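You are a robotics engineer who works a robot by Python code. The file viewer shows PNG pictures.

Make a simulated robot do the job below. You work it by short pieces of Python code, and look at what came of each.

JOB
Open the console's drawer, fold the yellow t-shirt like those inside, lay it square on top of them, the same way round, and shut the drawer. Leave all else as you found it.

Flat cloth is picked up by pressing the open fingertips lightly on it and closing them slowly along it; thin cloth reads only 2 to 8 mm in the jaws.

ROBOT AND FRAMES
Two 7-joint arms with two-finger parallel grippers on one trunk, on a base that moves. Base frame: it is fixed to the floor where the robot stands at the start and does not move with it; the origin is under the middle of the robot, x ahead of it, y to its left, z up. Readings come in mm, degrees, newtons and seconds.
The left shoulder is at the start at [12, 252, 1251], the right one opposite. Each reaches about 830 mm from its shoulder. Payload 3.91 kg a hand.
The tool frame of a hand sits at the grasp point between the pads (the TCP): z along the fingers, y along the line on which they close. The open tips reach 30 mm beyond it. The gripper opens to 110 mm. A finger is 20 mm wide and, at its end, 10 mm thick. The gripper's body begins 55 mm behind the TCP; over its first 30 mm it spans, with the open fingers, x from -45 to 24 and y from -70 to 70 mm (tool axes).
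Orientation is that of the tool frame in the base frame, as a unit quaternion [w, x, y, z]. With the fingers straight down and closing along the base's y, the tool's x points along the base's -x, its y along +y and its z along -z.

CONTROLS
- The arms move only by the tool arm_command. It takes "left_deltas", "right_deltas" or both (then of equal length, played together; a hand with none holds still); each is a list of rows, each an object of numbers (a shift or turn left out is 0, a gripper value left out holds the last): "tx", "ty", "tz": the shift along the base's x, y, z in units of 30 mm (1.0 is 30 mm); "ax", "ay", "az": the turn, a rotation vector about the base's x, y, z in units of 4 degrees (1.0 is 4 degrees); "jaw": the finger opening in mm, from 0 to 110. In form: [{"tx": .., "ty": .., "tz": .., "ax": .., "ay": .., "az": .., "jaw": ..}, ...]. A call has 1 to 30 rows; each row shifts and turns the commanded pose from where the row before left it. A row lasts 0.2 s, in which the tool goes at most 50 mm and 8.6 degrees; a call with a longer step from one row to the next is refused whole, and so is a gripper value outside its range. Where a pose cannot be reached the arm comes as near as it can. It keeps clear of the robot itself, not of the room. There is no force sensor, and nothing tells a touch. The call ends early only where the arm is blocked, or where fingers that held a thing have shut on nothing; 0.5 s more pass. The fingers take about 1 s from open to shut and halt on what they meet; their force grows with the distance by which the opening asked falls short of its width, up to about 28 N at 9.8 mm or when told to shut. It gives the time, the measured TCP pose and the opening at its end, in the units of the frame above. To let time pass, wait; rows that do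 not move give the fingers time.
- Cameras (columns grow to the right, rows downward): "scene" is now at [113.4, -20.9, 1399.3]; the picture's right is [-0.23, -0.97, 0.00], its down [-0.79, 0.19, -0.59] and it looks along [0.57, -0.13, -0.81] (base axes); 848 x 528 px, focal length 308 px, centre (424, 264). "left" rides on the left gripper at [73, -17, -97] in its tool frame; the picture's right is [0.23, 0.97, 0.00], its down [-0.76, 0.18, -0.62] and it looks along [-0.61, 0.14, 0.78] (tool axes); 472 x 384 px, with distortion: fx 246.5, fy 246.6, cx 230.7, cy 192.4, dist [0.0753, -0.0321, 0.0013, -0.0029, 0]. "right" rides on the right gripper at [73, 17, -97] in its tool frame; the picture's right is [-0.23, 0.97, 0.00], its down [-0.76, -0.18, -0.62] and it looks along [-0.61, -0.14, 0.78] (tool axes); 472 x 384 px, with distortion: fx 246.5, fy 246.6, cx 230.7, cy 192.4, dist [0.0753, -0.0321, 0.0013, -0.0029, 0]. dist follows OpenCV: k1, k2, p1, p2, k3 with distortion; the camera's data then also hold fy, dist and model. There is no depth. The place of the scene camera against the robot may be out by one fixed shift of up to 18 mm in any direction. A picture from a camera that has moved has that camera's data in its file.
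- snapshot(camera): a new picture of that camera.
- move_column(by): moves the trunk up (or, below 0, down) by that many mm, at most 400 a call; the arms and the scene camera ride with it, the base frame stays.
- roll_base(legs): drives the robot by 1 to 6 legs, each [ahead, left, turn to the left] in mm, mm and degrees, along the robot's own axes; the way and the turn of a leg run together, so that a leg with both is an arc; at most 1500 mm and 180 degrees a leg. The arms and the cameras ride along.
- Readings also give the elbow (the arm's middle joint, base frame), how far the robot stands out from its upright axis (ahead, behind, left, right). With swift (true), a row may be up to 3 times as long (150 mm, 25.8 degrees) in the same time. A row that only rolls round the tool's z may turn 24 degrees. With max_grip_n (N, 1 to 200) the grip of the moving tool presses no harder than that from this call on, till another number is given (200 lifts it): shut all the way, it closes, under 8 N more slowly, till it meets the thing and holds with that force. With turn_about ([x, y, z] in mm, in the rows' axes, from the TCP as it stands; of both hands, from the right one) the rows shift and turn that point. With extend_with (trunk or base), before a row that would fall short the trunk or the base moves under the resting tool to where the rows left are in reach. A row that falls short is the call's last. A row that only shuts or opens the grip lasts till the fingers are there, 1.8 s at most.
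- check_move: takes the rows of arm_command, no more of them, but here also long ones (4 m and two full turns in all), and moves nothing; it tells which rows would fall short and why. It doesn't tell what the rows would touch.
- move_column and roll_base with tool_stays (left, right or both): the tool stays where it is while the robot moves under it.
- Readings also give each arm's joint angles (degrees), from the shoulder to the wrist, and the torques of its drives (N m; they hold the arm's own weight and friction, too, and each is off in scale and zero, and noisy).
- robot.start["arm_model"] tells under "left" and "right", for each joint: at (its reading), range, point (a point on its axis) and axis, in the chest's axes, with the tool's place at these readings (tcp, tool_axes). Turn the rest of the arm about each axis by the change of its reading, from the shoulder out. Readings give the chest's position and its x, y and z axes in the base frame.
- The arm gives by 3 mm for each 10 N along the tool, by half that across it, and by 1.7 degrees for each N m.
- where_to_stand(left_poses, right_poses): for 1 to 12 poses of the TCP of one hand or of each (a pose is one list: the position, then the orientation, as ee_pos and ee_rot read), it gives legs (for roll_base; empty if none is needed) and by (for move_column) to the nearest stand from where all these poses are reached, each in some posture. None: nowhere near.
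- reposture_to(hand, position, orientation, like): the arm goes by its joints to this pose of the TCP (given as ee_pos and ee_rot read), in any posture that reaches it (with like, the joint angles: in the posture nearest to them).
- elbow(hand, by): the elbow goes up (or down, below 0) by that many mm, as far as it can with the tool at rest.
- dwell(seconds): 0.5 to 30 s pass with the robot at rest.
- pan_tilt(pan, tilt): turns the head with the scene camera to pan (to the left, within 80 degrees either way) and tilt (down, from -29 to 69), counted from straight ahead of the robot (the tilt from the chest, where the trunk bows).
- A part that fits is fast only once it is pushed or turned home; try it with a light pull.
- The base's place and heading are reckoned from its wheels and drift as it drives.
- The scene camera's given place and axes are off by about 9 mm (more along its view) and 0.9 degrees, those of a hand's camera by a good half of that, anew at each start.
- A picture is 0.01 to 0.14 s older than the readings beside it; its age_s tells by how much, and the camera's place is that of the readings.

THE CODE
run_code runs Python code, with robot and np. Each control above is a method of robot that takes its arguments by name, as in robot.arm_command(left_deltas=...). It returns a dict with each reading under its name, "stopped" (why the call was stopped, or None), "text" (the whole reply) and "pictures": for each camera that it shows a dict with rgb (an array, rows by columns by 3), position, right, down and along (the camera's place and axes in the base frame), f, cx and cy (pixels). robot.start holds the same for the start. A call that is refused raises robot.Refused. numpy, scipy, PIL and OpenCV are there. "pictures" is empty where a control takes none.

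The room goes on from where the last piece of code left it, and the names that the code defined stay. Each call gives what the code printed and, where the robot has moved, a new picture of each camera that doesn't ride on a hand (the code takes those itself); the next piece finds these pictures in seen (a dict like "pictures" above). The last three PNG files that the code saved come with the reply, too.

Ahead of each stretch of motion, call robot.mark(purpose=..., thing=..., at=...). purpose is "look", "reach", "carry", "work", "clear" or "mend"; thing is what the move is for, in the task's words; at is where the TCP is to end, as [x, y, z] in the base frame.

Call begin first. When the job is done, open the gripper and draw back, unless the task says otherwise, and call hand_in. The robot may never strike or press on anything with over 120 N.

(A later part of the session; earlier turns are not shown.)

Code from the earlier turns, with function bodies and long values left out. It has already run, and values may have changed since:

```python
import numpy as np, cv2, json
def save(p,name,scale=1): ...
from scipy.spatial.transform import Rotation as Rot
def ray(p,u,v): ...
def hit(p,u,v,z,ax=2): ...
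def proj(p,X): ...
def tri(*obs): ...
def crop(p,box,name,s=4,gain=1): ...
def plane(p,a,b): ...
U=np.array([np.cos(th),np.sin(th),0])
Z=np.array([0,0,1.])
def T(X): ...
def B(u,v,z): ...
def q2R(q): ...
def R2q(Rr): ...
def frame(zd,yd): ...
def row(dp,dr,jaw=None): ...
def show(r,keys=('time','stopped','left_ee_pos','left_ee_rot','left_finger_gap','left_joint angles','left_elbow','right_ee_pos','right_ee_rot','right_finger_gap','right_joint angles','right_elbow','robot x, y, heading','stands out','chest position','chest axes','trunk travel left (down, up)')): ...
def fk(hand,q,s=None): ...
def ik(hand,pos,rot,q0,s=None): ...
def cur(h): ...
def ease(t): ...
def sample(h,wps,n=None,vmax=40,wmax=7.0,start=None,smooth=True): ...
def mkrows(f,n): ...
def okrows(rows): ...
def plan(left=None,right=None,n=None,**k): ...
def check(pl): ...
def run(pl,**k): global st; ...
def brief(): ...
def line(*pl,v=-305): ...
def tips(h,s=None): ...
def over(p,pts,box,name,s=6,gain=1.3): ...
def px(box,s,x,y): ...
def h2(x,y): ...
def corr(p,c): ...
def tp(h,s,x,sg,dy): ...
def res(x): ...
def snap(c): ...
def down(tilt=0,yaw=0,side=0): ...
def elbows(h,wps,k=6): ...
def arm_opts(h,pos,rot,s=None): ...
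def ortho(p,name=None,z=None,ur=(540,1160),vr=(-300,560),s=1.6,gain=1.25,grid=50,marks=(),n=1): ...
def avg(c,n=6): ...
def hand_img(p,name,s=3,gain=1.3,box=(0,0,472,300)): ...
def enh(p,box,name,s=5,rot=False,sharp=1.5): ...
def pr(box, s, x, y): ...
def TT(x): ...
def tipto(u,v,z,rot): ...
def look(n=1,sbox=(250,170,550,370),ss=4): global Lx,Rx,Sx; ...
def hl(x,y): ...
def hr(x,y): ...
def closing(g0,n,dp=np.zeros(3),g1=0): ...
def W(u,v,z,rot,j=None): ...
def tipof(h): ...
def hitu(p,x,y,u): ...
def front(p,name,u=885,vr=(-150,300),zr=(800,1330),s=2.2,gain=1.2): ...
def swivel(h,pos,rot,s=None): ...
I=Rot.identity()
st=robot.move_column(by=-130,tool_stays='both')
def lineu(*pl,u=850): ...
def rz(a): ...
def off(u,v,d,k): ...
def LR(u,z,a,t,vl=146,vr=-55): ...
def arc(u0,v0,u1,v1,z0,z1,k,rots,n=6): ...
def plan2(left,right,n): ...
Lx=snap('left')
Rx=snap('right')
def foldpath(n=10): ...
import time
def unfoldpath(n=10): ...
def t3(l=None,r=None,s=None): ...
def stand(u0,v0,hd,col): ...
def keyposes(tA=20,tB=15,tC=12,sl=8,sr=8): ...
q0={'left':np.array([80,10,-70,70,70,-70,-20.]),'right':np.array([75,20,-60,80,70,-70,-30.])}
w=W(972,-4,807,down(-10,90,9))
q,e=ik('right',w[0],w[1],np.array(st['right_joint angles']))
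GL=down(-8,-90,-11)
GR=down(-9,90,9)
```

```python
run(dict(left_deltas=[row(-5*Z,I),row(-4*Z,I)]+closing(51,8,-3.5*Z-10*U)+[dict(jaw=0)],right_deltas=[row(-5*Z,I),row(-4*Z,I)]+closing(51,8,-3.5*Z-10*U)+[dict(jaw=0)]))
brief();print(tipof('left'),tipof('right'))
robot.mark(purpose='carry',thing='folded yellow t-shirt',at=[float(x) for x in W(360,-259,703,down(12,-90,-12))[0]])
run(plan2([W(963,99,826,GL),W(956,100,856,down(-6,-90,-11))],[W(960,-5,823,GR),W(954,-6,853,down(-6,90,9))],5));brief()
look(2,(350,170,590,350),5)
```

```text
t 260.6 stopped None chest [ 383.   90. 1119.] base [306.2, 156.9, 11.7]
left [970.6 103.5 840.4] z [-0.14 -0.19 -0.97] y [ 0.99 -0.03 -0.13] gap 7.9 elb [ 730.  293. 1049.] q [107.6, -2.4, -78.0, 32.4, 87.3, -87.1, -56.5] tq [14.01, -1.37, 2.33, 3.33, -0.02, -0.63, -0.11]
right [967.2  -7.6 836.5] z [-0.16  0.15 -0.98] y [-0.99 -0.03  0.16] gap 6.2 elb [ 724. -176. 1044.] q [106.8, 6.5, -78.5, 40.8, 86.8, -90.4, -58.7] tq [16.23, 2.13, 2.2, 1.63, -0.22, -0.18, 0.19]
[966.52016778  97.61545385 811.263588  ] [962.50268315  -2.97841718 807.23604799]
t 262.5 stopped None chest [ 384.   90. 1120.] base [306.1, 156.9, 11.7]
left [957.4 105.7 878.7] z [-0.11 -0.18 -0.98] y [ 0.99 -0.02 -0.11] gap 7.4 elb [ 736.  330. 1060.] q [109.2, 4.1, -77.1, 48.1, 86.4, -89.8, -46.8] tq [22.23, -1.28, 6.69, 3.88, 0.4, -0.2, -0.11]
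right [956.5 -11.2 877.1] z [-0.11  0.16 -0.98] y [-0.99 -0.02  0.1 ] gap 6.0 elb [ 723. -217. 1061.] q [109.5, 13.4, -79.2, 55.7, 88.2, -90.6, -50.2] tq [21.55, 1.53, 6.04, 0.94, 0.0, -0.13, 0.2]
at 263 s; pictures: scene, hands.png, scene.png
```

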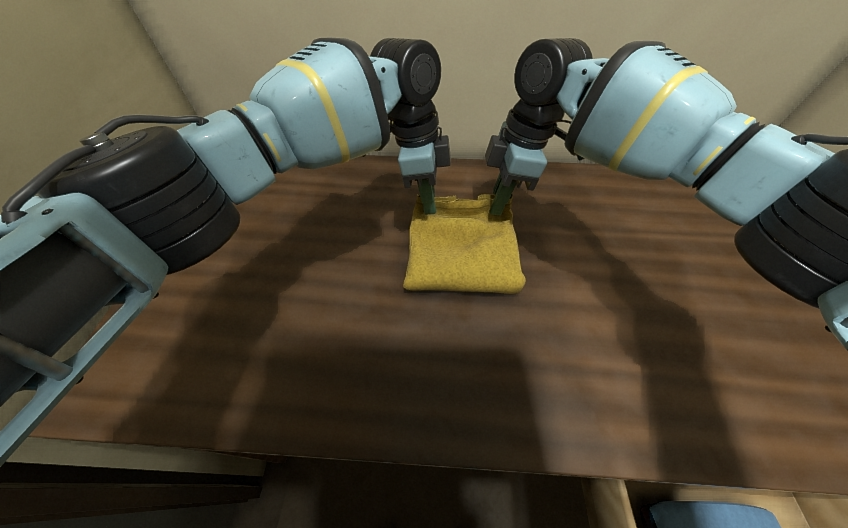

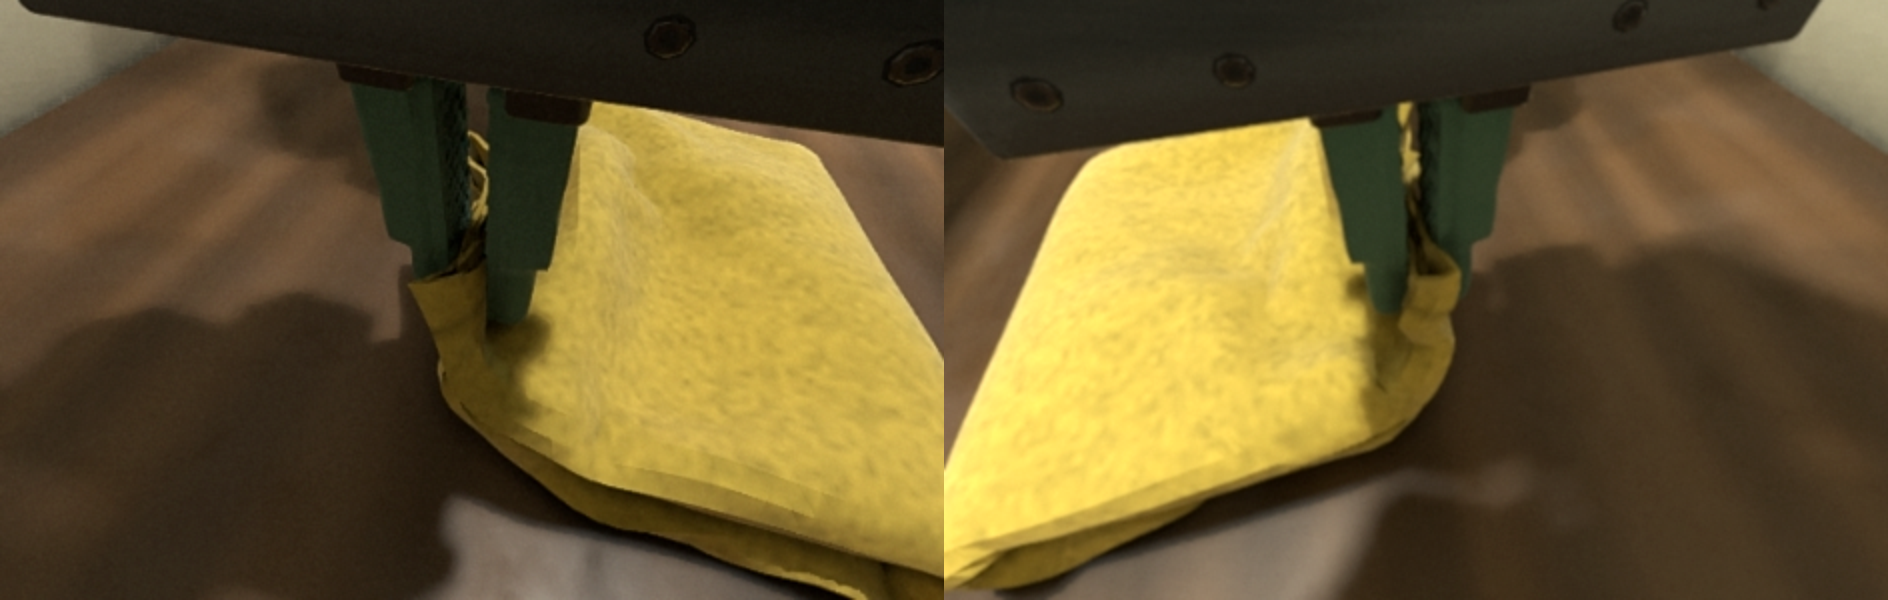

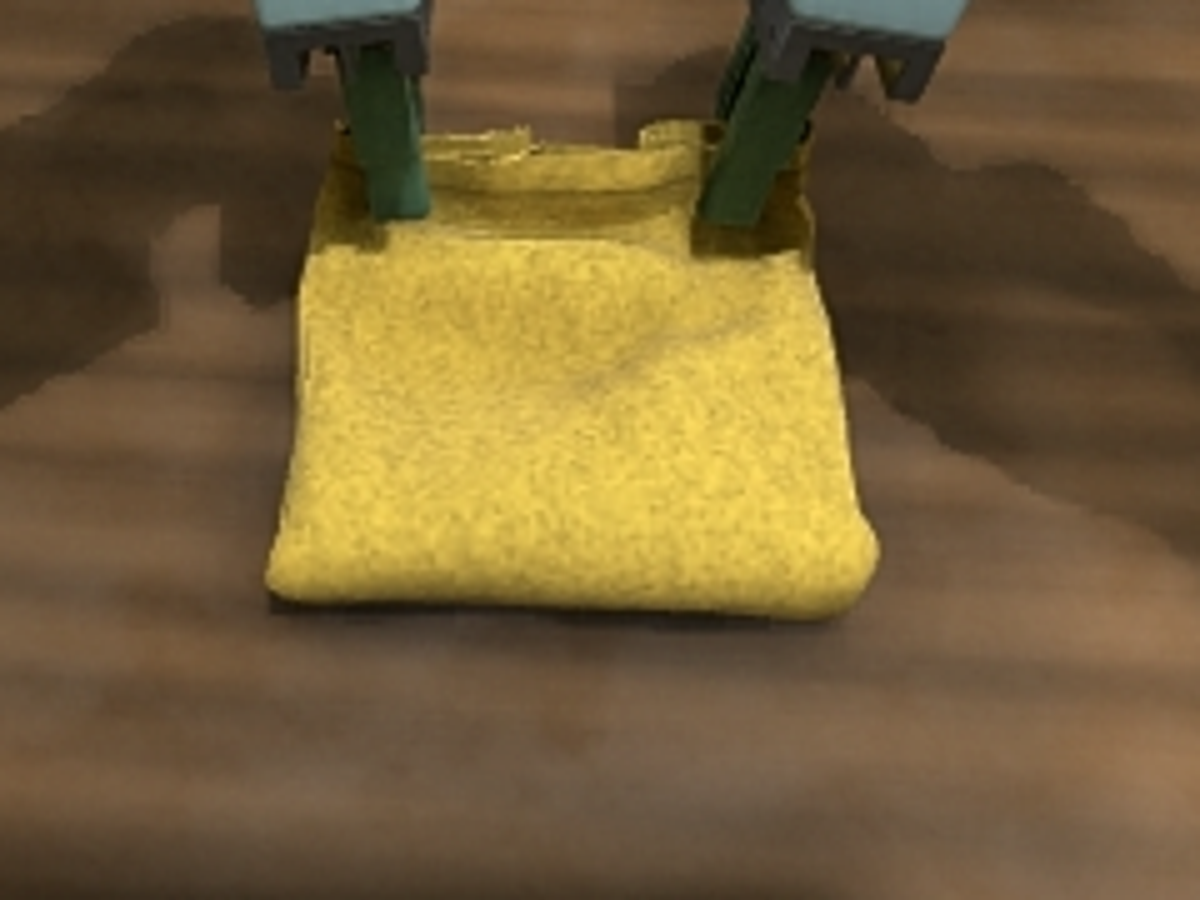

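```python
wl=[W(938,100,902,down(0,-90,-12)),W(900,100,952,down(7,-90,-13)),W(860,100,990,down(14,-90,-14)),W(840,100,1015,down(18,-90,-14))]
wr=[W(936,-6,901,down(0,90,9)),W(898,-6,951,down(7,90,8)),W(858,-6,990,down(14,90,7)),W(838,-6,1015,down(18,90,6))]
elbows('left',wl,4);elbows('right',wr,4);print(check(plan2(wl,wr,12)))
def endq(h,wps,q,s=None,start=None,k=20):
    f,_=sample(h,wps,start=start);o=[]
    for t in np.linspace(0,1,k+1):
        p,r_,_=f(t);q,e=ik(h,p,r_,q,s);o.append((q,e,T(fk(h,q,s)[2][3]),T(p)))
    return o
qL=endq('left',wl,np.array(st['left_joint angles']))[-1][0];qR=endq('right',wr,np.array(st['right_joint angles']))[-1][0]
for stn in [(0,75,-30,-130),(0,75,-34,-130),(10,75,-30,0),(0,90,-30,-130)]:
    s=stand(*stn);K=keyposes(sl=14,sr=4);print(stn)
    for h,q in (('left',qL),('right',qR)):
        p,r_,pts=fk(h,q,s);o=endq(h,K[h],q,s,(p,r_),12)
        print('  ',h,' '.join('[%.0f e%.0f j4 %.0f j6 %.0f]'%(x[2][1],x[1],x[0][3],x[0][5]) for x in o[::2]),o[0][3],o[-1][2])
```

```text
left [957. 106. 879.] [109.   4. -77.  48.  86. -90. -47.] 0.0 elb [ 736.  330. 1060.]
   left [939. 106. 929.] [112.  11. -75.  66.  85. -89. -36.] 0.0 elb [ 736.  373. 1074.]
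   left [907. 107. 970.] [114.  17. -74.  82.  83. -90. -25.] 0.0 elb [ 733.  406. 1087.]
   left [ 868.  107. 1005.] [116.  21. -73.  96.  81. -90. -14.] 0.0 elb [ 728.  429. 1101.]
   left [ 831.  107. 1043.] [119.  23. -71. 107.  79. -93.  -4.] 0.0 elb [ 725.  440. 1121.]
   right [956. -11. 877.] [109.  13. -79.  56.  88. -91. -50.] 0.0 elb [ 723. -216. 1061.]
   right [938. -11. 927.] [113.  20. -78.  71.  87. -91. -40.] 0.0 elb [ 717. -252. 1080.]
   right [905. -10. 969.] [115.  25. -77.  86.  85. -92. -30.] 0.0 elb [ 709. -282. 1097.]
   right [ 866.  -10. 1005.] [118.  29. -75. 100.  84. -93. -20.] 0.0 elb [ 699. -304. 1114.]
   right [ 829.   -9. 1043.] [122.  31. -74. 111.  82. -96. -12.] 0.0 elb [ 693. -314. 1136.]
(12, 'every row is in reach')
(0, 75, -30, -130)
   left [190 e0 j4 107 j6 -93] [154 e0 j4 90 j6 -87] [117 e0 j4 79 j6 -84] [96 e0 j4 75 j6 -82] [94 e0 j4 83 j6 -83] [87 e0 j4 84 j6 -81] [79 e0 j4 82 j6 -77] [ 443. -152. 1042.] [422.  79. 958.]
   right [-454 e0 j4 111 j6 -96] [-435 e0 j4 87 j6 -86] [-421 e0 j4 72 j6 -78] [-420 e0 j4 66 j6 -74] [-454 e0 j4 83 j6 -74] [-471 e0 j4 92 j6 -70] [-476 e0 j4 96 j6 -65] [ 385. -253. 1043.] [  32. -476.  997.]
(0, 75, -34, -130)
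   left [154 e0 j4 107 j6 -93] [139 e0 j4 93 j6 -87] [114 e0 j4 84 j6 -85] [95 e0 j4 80 j6 -84] [90 e0 j4 88 j6 -84] [81 e0 j4 89 j6 -82] [73 e0 j4 86 j6 -79] [ 426. -183. 1042.] [438.  73. 955.]
   right [-461 e0 j4 111 j6 -96] [-430 e0 j4 84 j6 -86] [-406 e0 j4 66 j6 -78] [-399 e0 j4 59 j6 -74] [-439 e0 j4 77 j6 -74] [-458 e0 j4 87 j6 -71] [-464 e0 j4 92 j6 -65] [ 361. -279. 1043.] [  27. -464.  992.]
(10, 75, -30, 0)
   left [229 e0 j4 107 j6 -93] [207 e0 j4 97 j6 -82] [170 e0 j4 83 j6 -75] [127 e0 j4 66 j6 -68] [79 e0 j4 44 j6 -62] [85 e0 j4 52 j6 -61] [66 e0 j4 40 j6 -52] [ 403. -124. 1329.] [ 304.   66. 1056.]
   right [-413 e0 j4 111 j6 -96] [-409 e0 j4 92 j6 -79] [-389 e0 j4 73 j6 -68] [-362 e0 j4 54 j6 -61] [-307 e0 j4 26 j6 -59] [-383 e0 j4 57 j6 -56] [-389 e0 j4 61 j6 -48] [ 345. -224. 1330.] [  51. -389. 1078.]
(0, 90, -30, -130)
   left [205 e0 j4 107 j6 -93] [162 e0 j4 88 j6 -87] [120 e0 j4 76 j6 -83] [97 e0 j4 70 j6 -81] [96 e0 j4 78 j6 -82] [89 e0 j4 80 j6 -80] [81 e0 j4 78 j6 -76] [ 443. -137. 1042.] [414.  81. 961.]
   right [-439 e0 j4 111 j6 -96] [-422 e0 j4 86 j6 -86] [-408 e0 j4 71 j6 -79] [-406 e0 j4 64 j6 -74] [-440 e0 j4 81 j6 -74] [-457 e0 j4 90 j6 -70] [-462 e0 j4 95 j6 -64] [ 385. -238. 1043.] [  28. -462.  998.]
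at 263 s; pictures: scene
```

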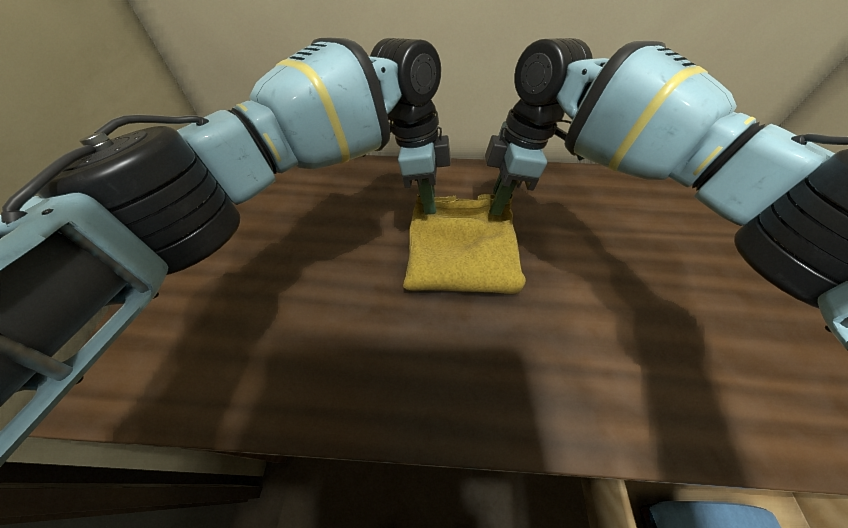

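```python
wl=[W(936,100,886,down(2,-90,-12)),W(902,100,918,down(9,-90,-13)),W(862,100,940,down(16,-90,-14))]
wr=[W(934,-6,886,down(2,90,9)),W(900,-6,918,down(9,90,8)),W(861,-6,939,down(16,90,6))]
pl=plan2(wl,wr,9);print(check(pl));run(pl)
st=robot.move_column(by=100);brief();print(st['text'][-400:] if st['stopped'] else '');print(tipof('left'),tipof('right'))
look(2,(330,170,610,400),4)
```

```text
(9, 'every row is in reach')
t 266.9 stopped None chest [ 348.   91. 1225.] base [306.2, 156.9, 11.7]
left [ 854.9  107.3 1066.3] z [ 0.27 -0.24 -0.93] y [0.96 0.07 0.26] gap 7.4 elb [ 686.  419. 1140.] q [90.0, 19.0, -64.4, 96.4, 64.9, -92.5, -18.1] tq [18.8, -1.02, 8.73, 4.39, 0.06, 0.11, -0.04]
right [ 854.1   -8.4 1065.7] z [ 0.27  0.1  -0.96] y [-0.96  0.04 -0.27] gap 6.0 elb [ 665. -286. 1149.] q [91.0, 25.5, -64.8, 99.3, 66.0, -98.2, -24.0] tq [18.4, 2.22, 6.99, 1.62, -0.34, 0.02, 0.19]

[ 863.10057353  100.08994461 1038.35812263] [ 862.28208459   -5.36765259 1036.99068217]
at 269 s; pictures: scene, hands.png, scene.png
```

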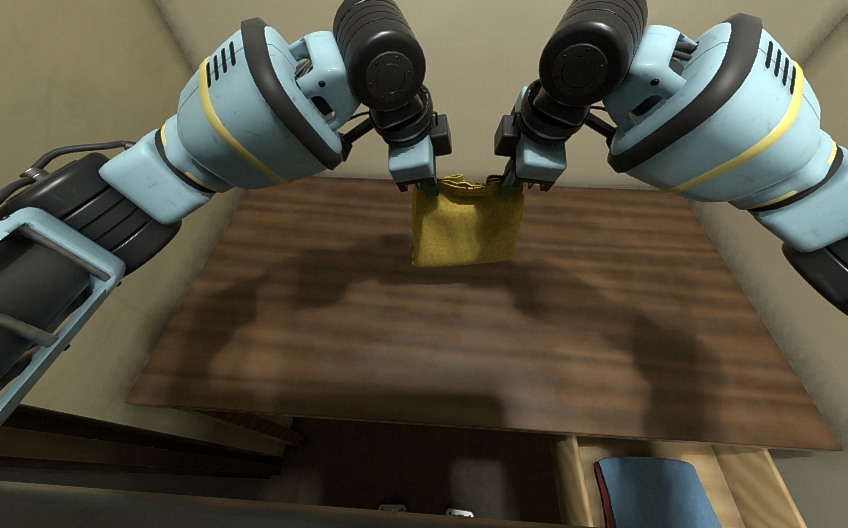

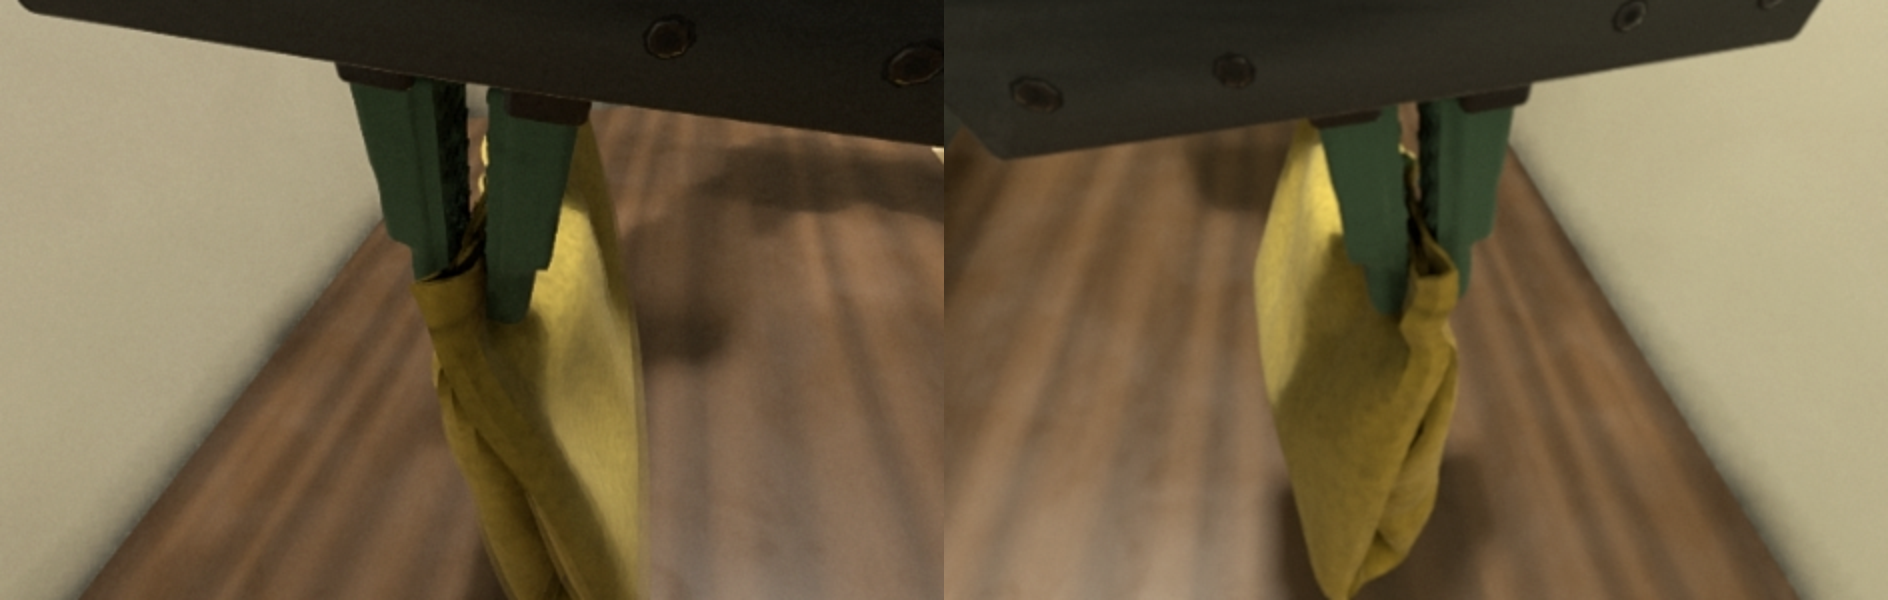

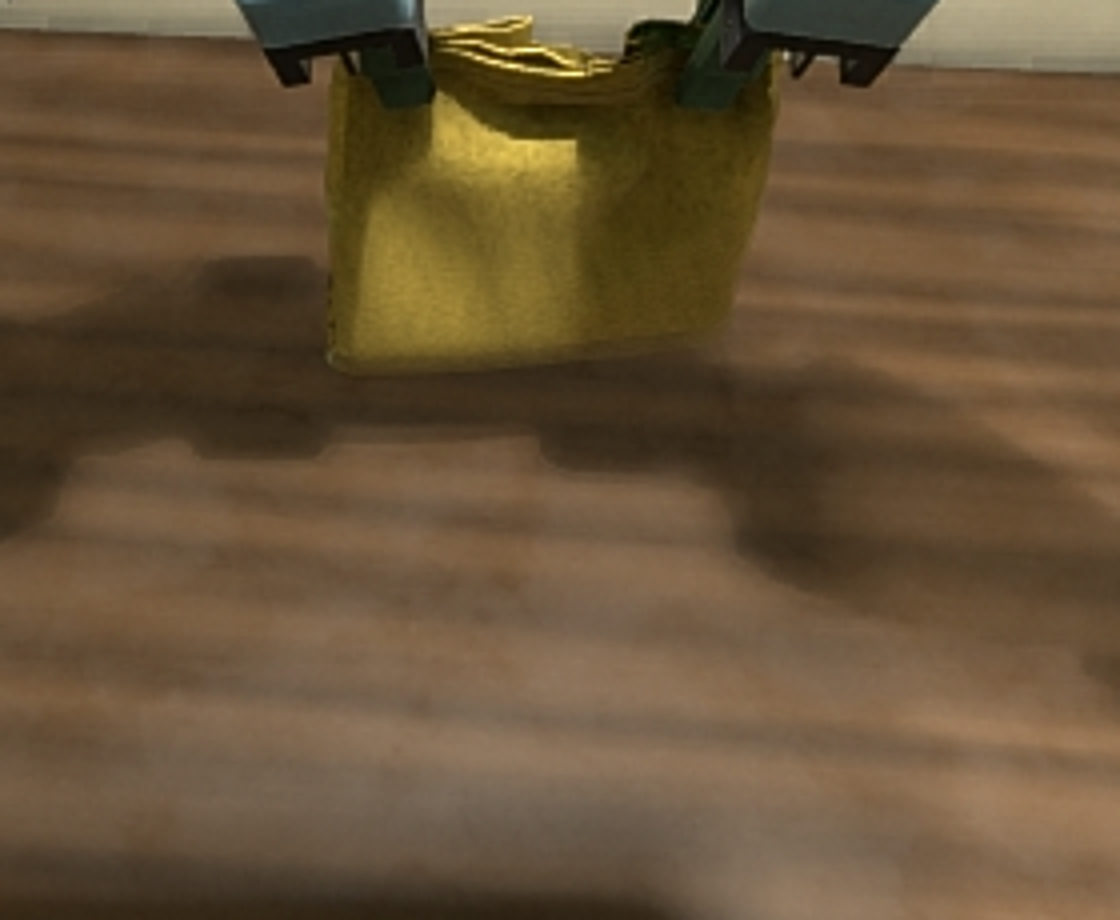

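```python
st=robot.roll_base(legs=[[-170,0,0],[-139,-58,-28]]);brief();print(tipof('left'),tipof('right'));print(st['stands out'],T(np.r_[st['robot x, y, heading'][:2],0]))
Sx=avg('scene',6);crop(Sx,(250,200,650,528),'scene.png',3,1.3)
```

```text
t 271.8 stopped None chest [  29.   67. 1225.] base [-4.9, 74.2, -15.4]
left [ 487.1 -149.6 1066.6] z [ 0.14 -0.34 -0.93] y [ 0.89 -0.38  0.27] gap 7.2 elb [ 479.  205. 1141.] q [90.0, 19.0, -64.5, 96.5, 64.8, -92.5, -17.8] tq [19.07, -1.4, 9.3, 4.24, 0.09, 0.24, -0.26]
right [ 433.  -252.7 1066.8] z [ 0.29 -0.04 -0.96] y [-0.84  0.47 -0.27] gap 6.0 elb [ 137. -413. 1149.] q [91.1, 25.6, -64.8, 99.5, 66.0, -98.2, -24.0] tq [18.92, 1.88, 6.74, 1.11, -0.38, -0.08, 0.26]
[ 491.17453608 -159.71751709 1038.66649576] [ 441.71737426 -253.8578934  1038.11799935]
[560.0, 280.0, 410.0, 440.0] [11. 73.  0.]
at 273 s; pictures: scene, scene.png
```

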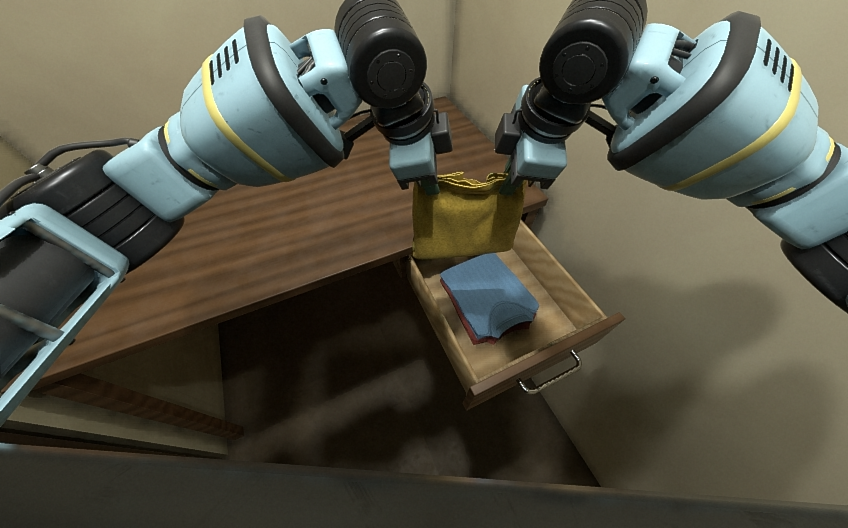

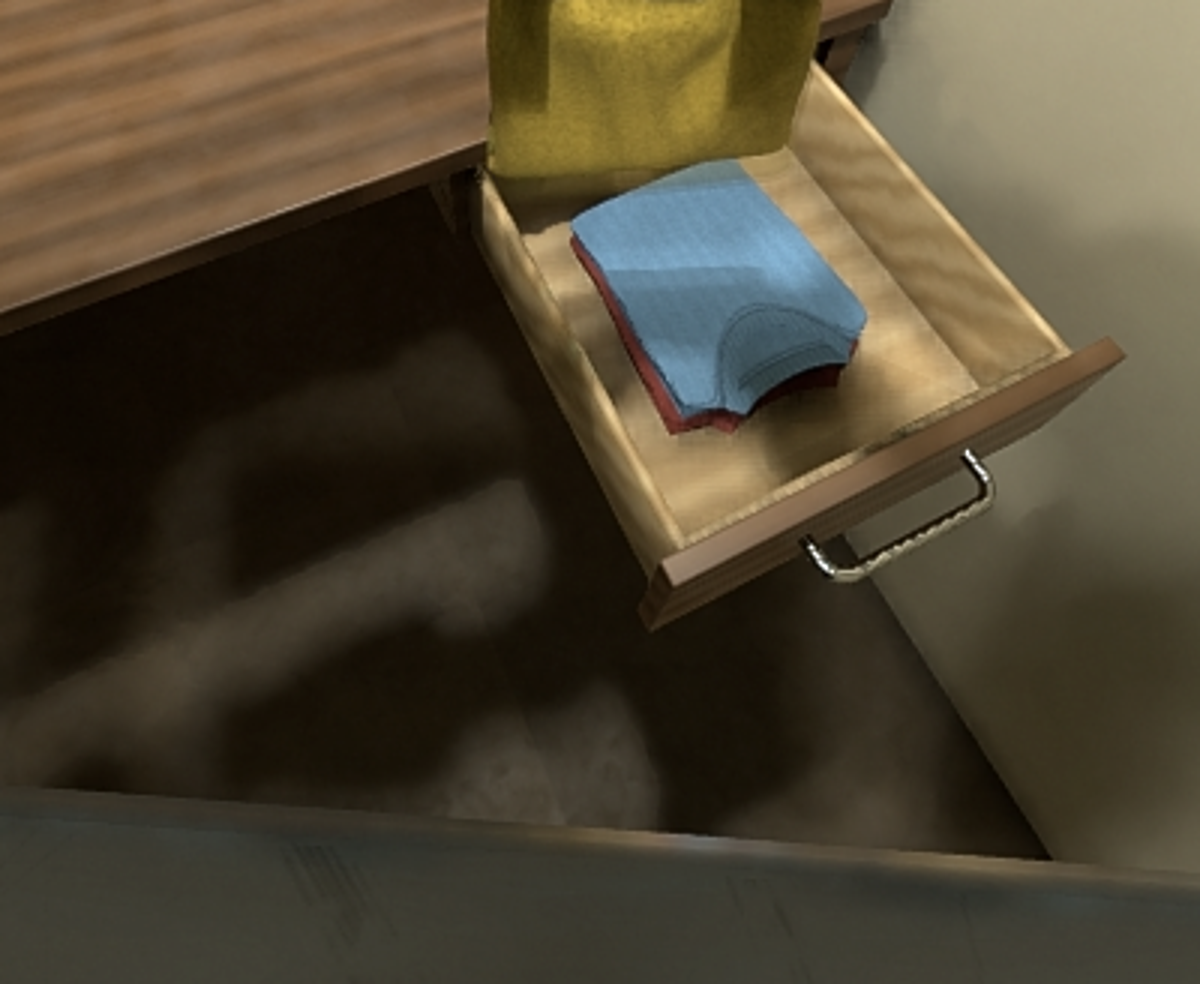

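```python
st=robot.dwell(seconds=1.0)
look(6,(420,235,560,355),8)
SD=Sx;LD=Lx;RD=Rx
ortho(SD,'ortho.png',z=684,ur=(150,620),vr=(-560,-80),s=2,gain=1.4)
```

```text
at 274 s; pictures: scene, hands.png, scene.png, ortho.png
```

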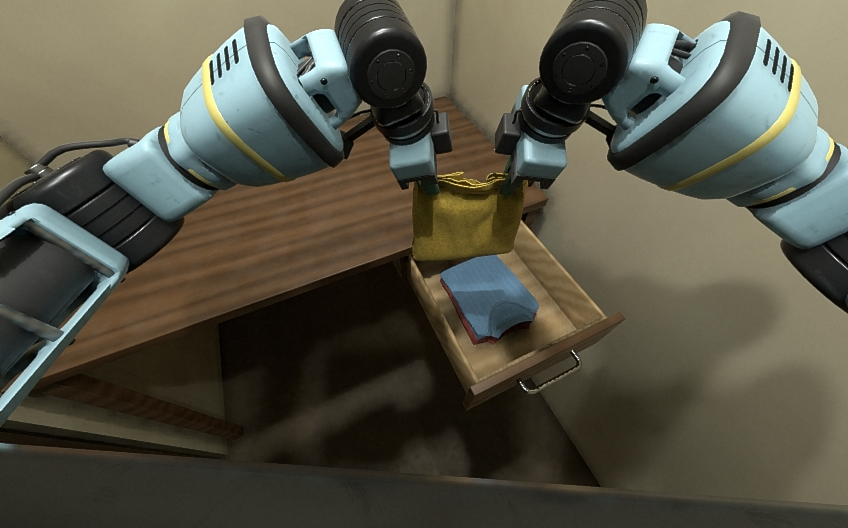

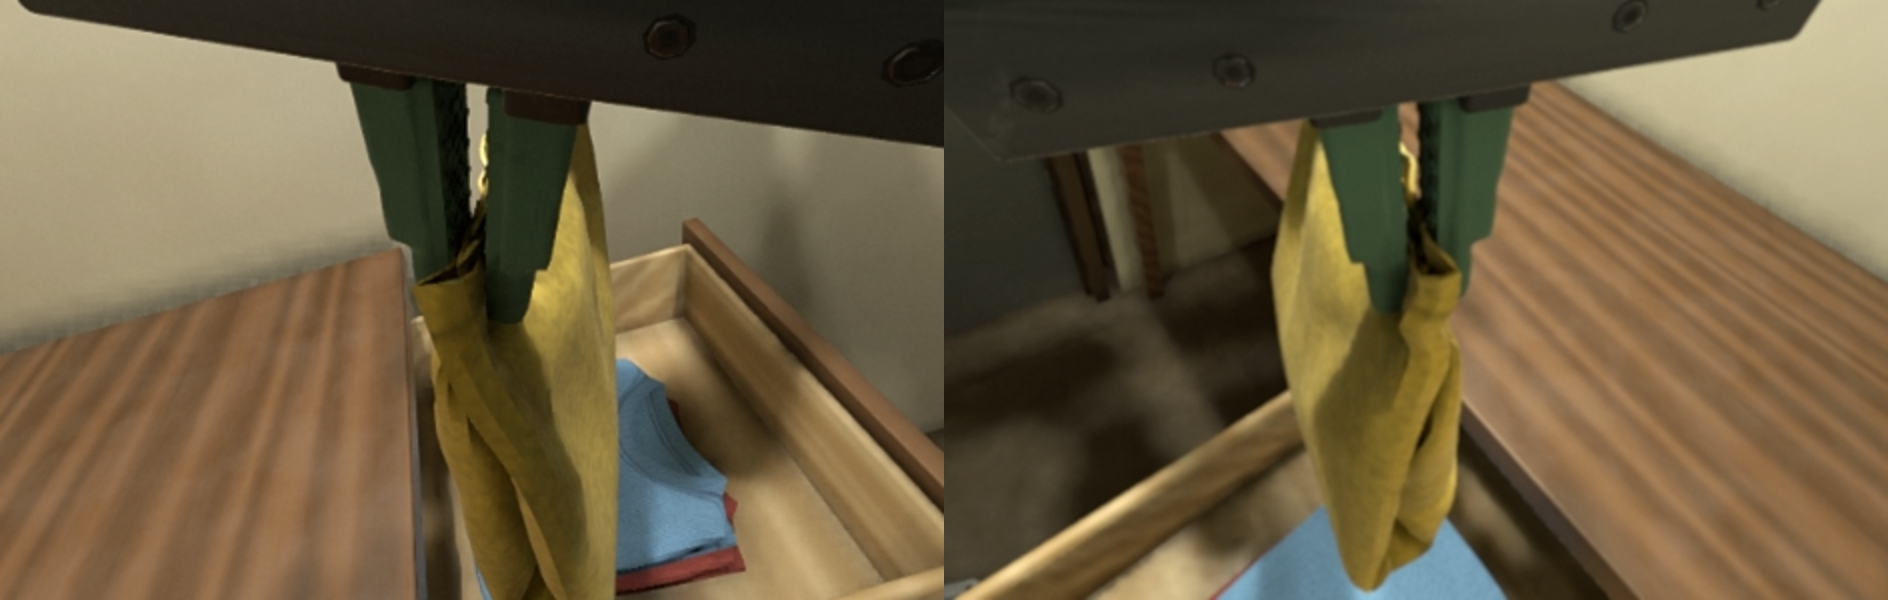

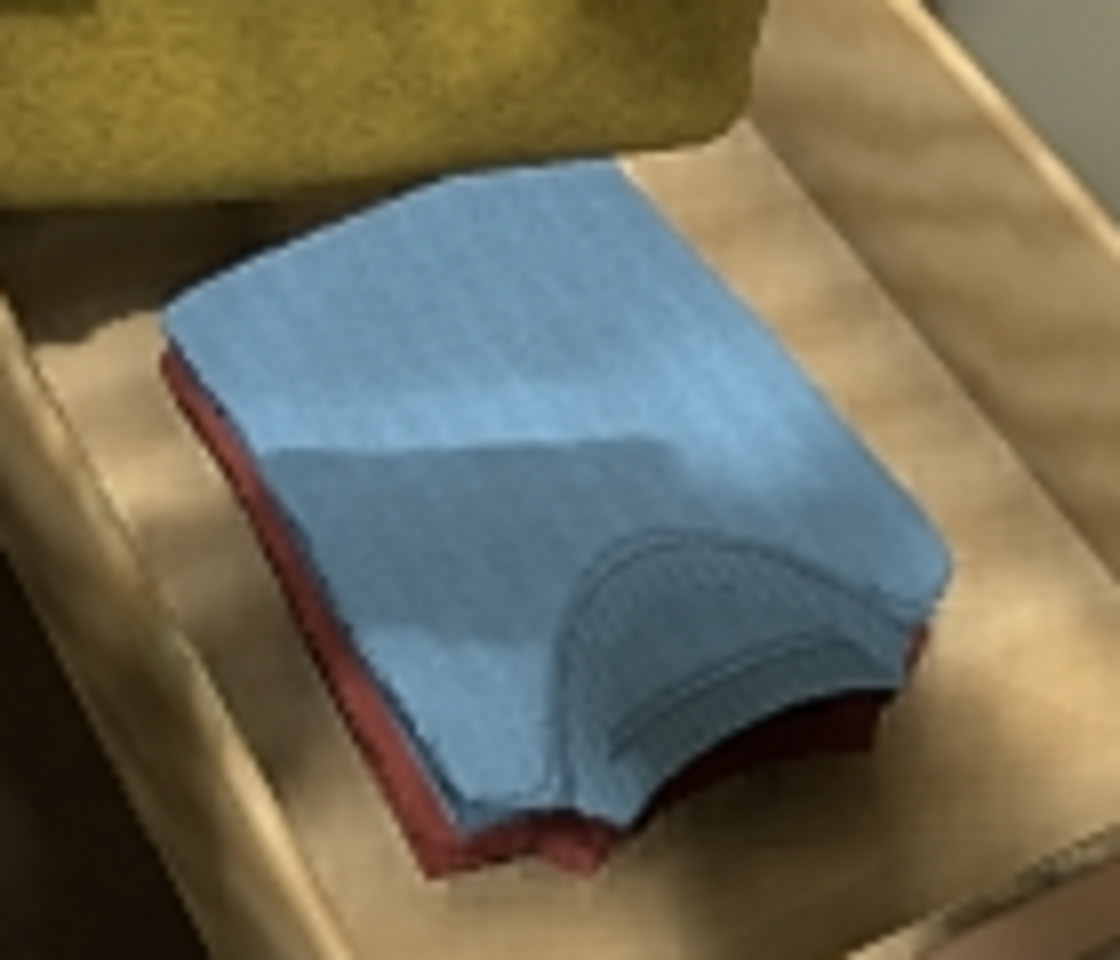

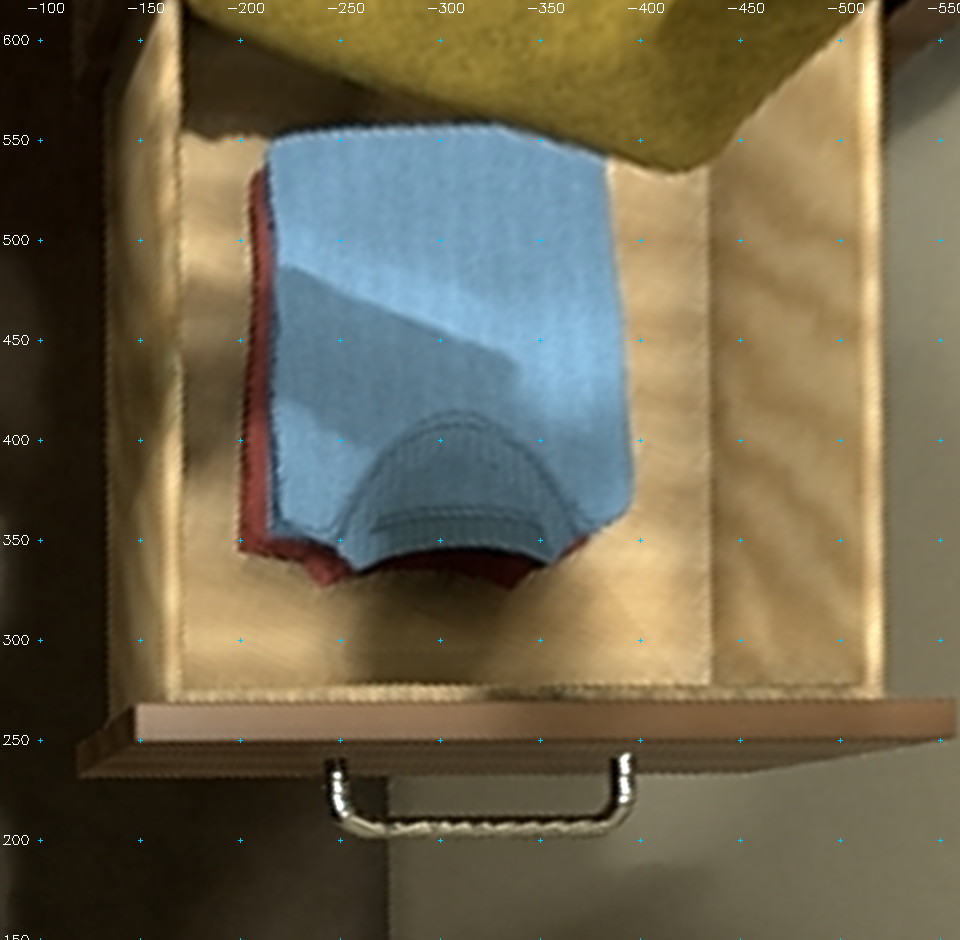

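```python
bs=(420,235,560,355)
for nm,s_,l in (('blue Lcollar',(630,828),(727,480)),('blue Lsh',(465,832),(735,543)),('blue Rcollar',(900,685),(665,383)),('blue Rsh',(950,565),(630,360)),('red Lsh',(430,878),(745,570)),('red Lcollar',(597,870),(738,503))):
    X,e=tri((SD,*px(bs,8,*s_)),(LD,*hl(*l)));print(nm,T(X),e)
b0=(250,200,650,528)
for nm,s_,l in (('panel R top in',(1110,338),(683,225)),('panel R top out',(1126,355),(695,219)),('floor corner',(978,388),(683,316))):
    X,e=tri((SD,*px(b0,3,*s_)),(LD,*hl(*l)));print(nm,T(X),e)
for z in (675,684,692): print(z,'far L corner',T(hit(SD,*px(bs,8,163,315),z)),'far mid',T(hit(SD,*px(bs,8,440,180),z)),'right edge',T(hit(SD,*px(bs,8,620,162),z)))
print('R cam: blue left edge',[T(hit(RD,*hr(*q),680)) for q in ((1218,597),(1322,508))],'far edge',[T(hit(RD,*hr(*q),680)) for q in ((1450,520),(1507,598))])
print('console edge L',[T(hit(LD,*hl(*q),802)) for q in ((403,250),(415,598))],'R',[T(hit(RD,*hr(*q),802)) for q in ((1465,405),(1640,598))])
# hanging bundle: bottom corners
print(tipof('left'),tipof('right'),T(SD['position']))
for nm,s_,r in (('bundle R bottom',(725,135),(1368,590)),):
    X,e=tri((SD,*px(bs,8,*s_)),(RD,*hr(*r)));print(nm,T(X),e)
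c=(tipof('left')+tipof('right'))/2;nrm=B(np.cos(np.radians(-27.7)),np.sin(np.radians(-27.7)),0)
for nm,q in (('bottom L',(414,258)),('bottom mid',(465,258)),('bottom R',(512,251)),('left side',(413,215)),('right side',(523,205))):
    o,d=ray(SD,*q);X=o+d*((B(*c)-o)@nrm)/(d@nrm);print(nm,T(X), 'lateral',round((X-B(*c))@np.cross(Z,nrm),1))
```

```text
blue Lcollar [ 336. -262.  678.] [0.8, 0.8]
blue Lsh [ 356. -220.  675.] [1.3, 1.3]
blue Rcollar [ 340. -357.  684.] [1.8, 1.8]
blue Rsh [ 362. -388.  694.] [0.6, 0.6]
red Lsh [ 353. -210.  655.] [1.1, 1.1]
red Lcollar [ 333. -252.  663.] [0.0, 0.0]
panel R top in [ 254. -486.  770.] [0.7, 0.7]
panel R top out [ 240. -485.  773.] [0.5, 0.5]
floor corner [ 280. -436.  681.] [0.5, 0.5]
675 far L corner [ 553. -218.  675.] far mid [ 563. -329.  675.] right edge [ 544. -389.  675.]
684 far L corner [ 548. -215.  684.] far mid [ 558. -325.  684.] right edge [ 539. -384.  684.]
692 far L corner [ 543. -213.  692.] far mid [ 553. -321.  692.] right edge [ 534. -380.  692.]
R cam: blue left edge [array([ 391., -218.,  680.]), array([ 480., -218.,  680.])] far edge [array([ 561., -293.,  680.]), array([ 559., -361.,  680.])]
console edge L [array([ 570., -537.,  802.]), array([ 573., -192.,  802.])] R [array([ 572., -251.,  802.]), array([ 575., -404.,  802.])]
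[ 489.48218332 -159.95403796 1039.36649576] [ 440.3832395  -253.86708221 1038.51799935] [ 156.   -0. 1359.]
bundle R bottom [ 422. -297.  885.] [1.3, 1.3]
bottom L [ 505. -130.  855.] lateral 87.0
bottom mid [ 458. -221.  862.] lateral -15.6
bottom R [ 417. -297.  890.] lateral -102.3
left side [ 504. -132.  978.] lateral 84.0
right side [ 422. -290. 1010.] lateral -93.4
at 274 s; pictures: none, as the robot has not moved
```

```python
def pair(u,v,z,tilt,yaw=0,half=53,jaw=None,sl=-14,sr=6,dz=1.0):
    Ry=Rot.from_rotvec(Z*np.radians(yaw));d=np.array([-np.sin(np.radians(yaw)),np.cos(np.radians(yaw))])*half
    return (W(u+d[0],v+d[1],z+dz,Ry*down(tilt,-90,sl),jaw),W(u-d[0],v-d[1],z-dz,Ry*down(tilt,90,sr),jaw))
P=[pair(498,-262,1005,17,-14),pair(524,-295,945,19,-3),pair(536,-301,880,20,0)]
wl=[p[0] for p in P];wr=[p[1] for p in P]
P2=[pair(538,-301,851,20),pair(515,-301,838,20),pair(478,-301,812,21),pair(440,-301,776,22),pair(406,-301,738,22),pair(385,-301,712,22)]
elbows('left',wl+[p[0] for p in P2],6);elbows('right',wr+[p[1] for p in P2],6)
print(check(plan2(wl+[p[0] for p in P2],wr+[p[1] for p in P2],28)))
```

```text
left [ 485. -150. 1067.] [ 90.  19. -64.  96.  65. -93. -18.] 0.0 elb [ 479.  205. 1141.]
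   left [ 504. -201. 1035.] [ 90.  10. -68.  83.  56. -90.  -9.] 0.0 elb [ 461.  155. 1136.]
   left [ 518. -235.  970.] [ 87.   2. -73.  70.  47. -83.   0.] 0.0 elb [ 436.  118. 1115.]
   left [ 527. -241.  894.] [ 82.  -1. -76.  60.  42. -75.   2.] 0.0 elb [ 416.  107. 1086.]
   left [ 478. -241.  848.] [ 76.  -2. -80.  64.  36. -74.   9.] 0.0 elb [ 399.  108. 1057.]
   left [ 422. -241.  797.] [ 70.  -5. -85.  65.  29. -73.  17.] 0.0 elb [ 372.  103. 1028.]
   left [ 374. -241.  740.] [ 64.  -9. -89.  59.  23. -69.  22.] 0.0 elb [ 336.   94. 1003.]
   right [ 432. -253. 1067.] [ 91.  26. -65.  99.  66. -98. -24.] 0.0 elb [ 137. -413. 1149.]
   right [ 473. -311. 1035.] [ 90.  26. -65.  85.  67. -88. -50.] 0.0 elb [ 132. -415. 1144.]
   right [ 509. -349.  978.] [ 87.  23. -66.  69.  68. -78. -73.] 0.0 elb [ 142. -401. 1127.]
   right [ 526. -357.  902.] [ 83.  18. -68.  56.  68. -68. -85.] 0.0 elb [ 153. -376. 1100.]
   right [ 482. -357.  850.] [ 75.  25. -69.  67.  65. -64. -81.] 0.0 elb [ 110. -397. 1068.]
   right [ 424. -357.  798.] [ 67.  33. -70.  77.  60. -57. -77.] 0.0 elb [  55. -416. 1042.]
   right [ 374. -357.  739.] [ 60.  37. -71.  80.  57. -50. -76.] 0.0 elb [  16. -417. 1022.]
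(28, 'every row is in reach')
at 274 s; pictures: scene
```

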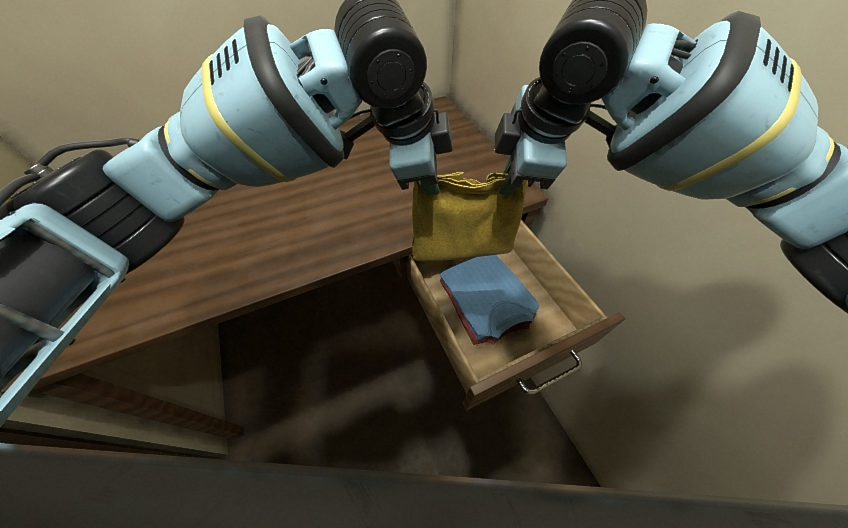

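```python
robot.mark(purpose='carry',thing='folded yellow t-shirt onto the stack',at=[float(x) for x in P2[-1][0][0]])
run(plan2(wl,wr,14));brief()
time.sleep(1.0)
look(4,(400,190,600,370),6)
```

```text
t 278.2 stopped None chest [  27.   67. 1225.] base [-5.3, 74.1, -15.4]
left [ 527.  -241.   908.5] z [ 0.34 -0.23 -0.91] y [0.94 0.08 0.33] gap 7.2 elb [ 417.  107. 1089.] q [81.8, -0.6, -74.2, 61.7, 41.1, -77.1, 0.9] tq [20.02, -3.65, 7.27, 5.56, -0.15, -0.03, -0.1]
right [ 526.1 -357.2  906.8] z [ 0.34  0.1  -0.93] y [-0.94  0.04 -0.34] gap 6.0 elb [ 153. -377. 1099.] q [82.4, 18.6, -66.2, 56.8, 66.6, -69.2, -84.5] tq [22.02, 2.79, 5.75, 2.73, -0.2, 0.27, 0.16]
at 280 s; pictures: scene, hands.png, scene.png
```

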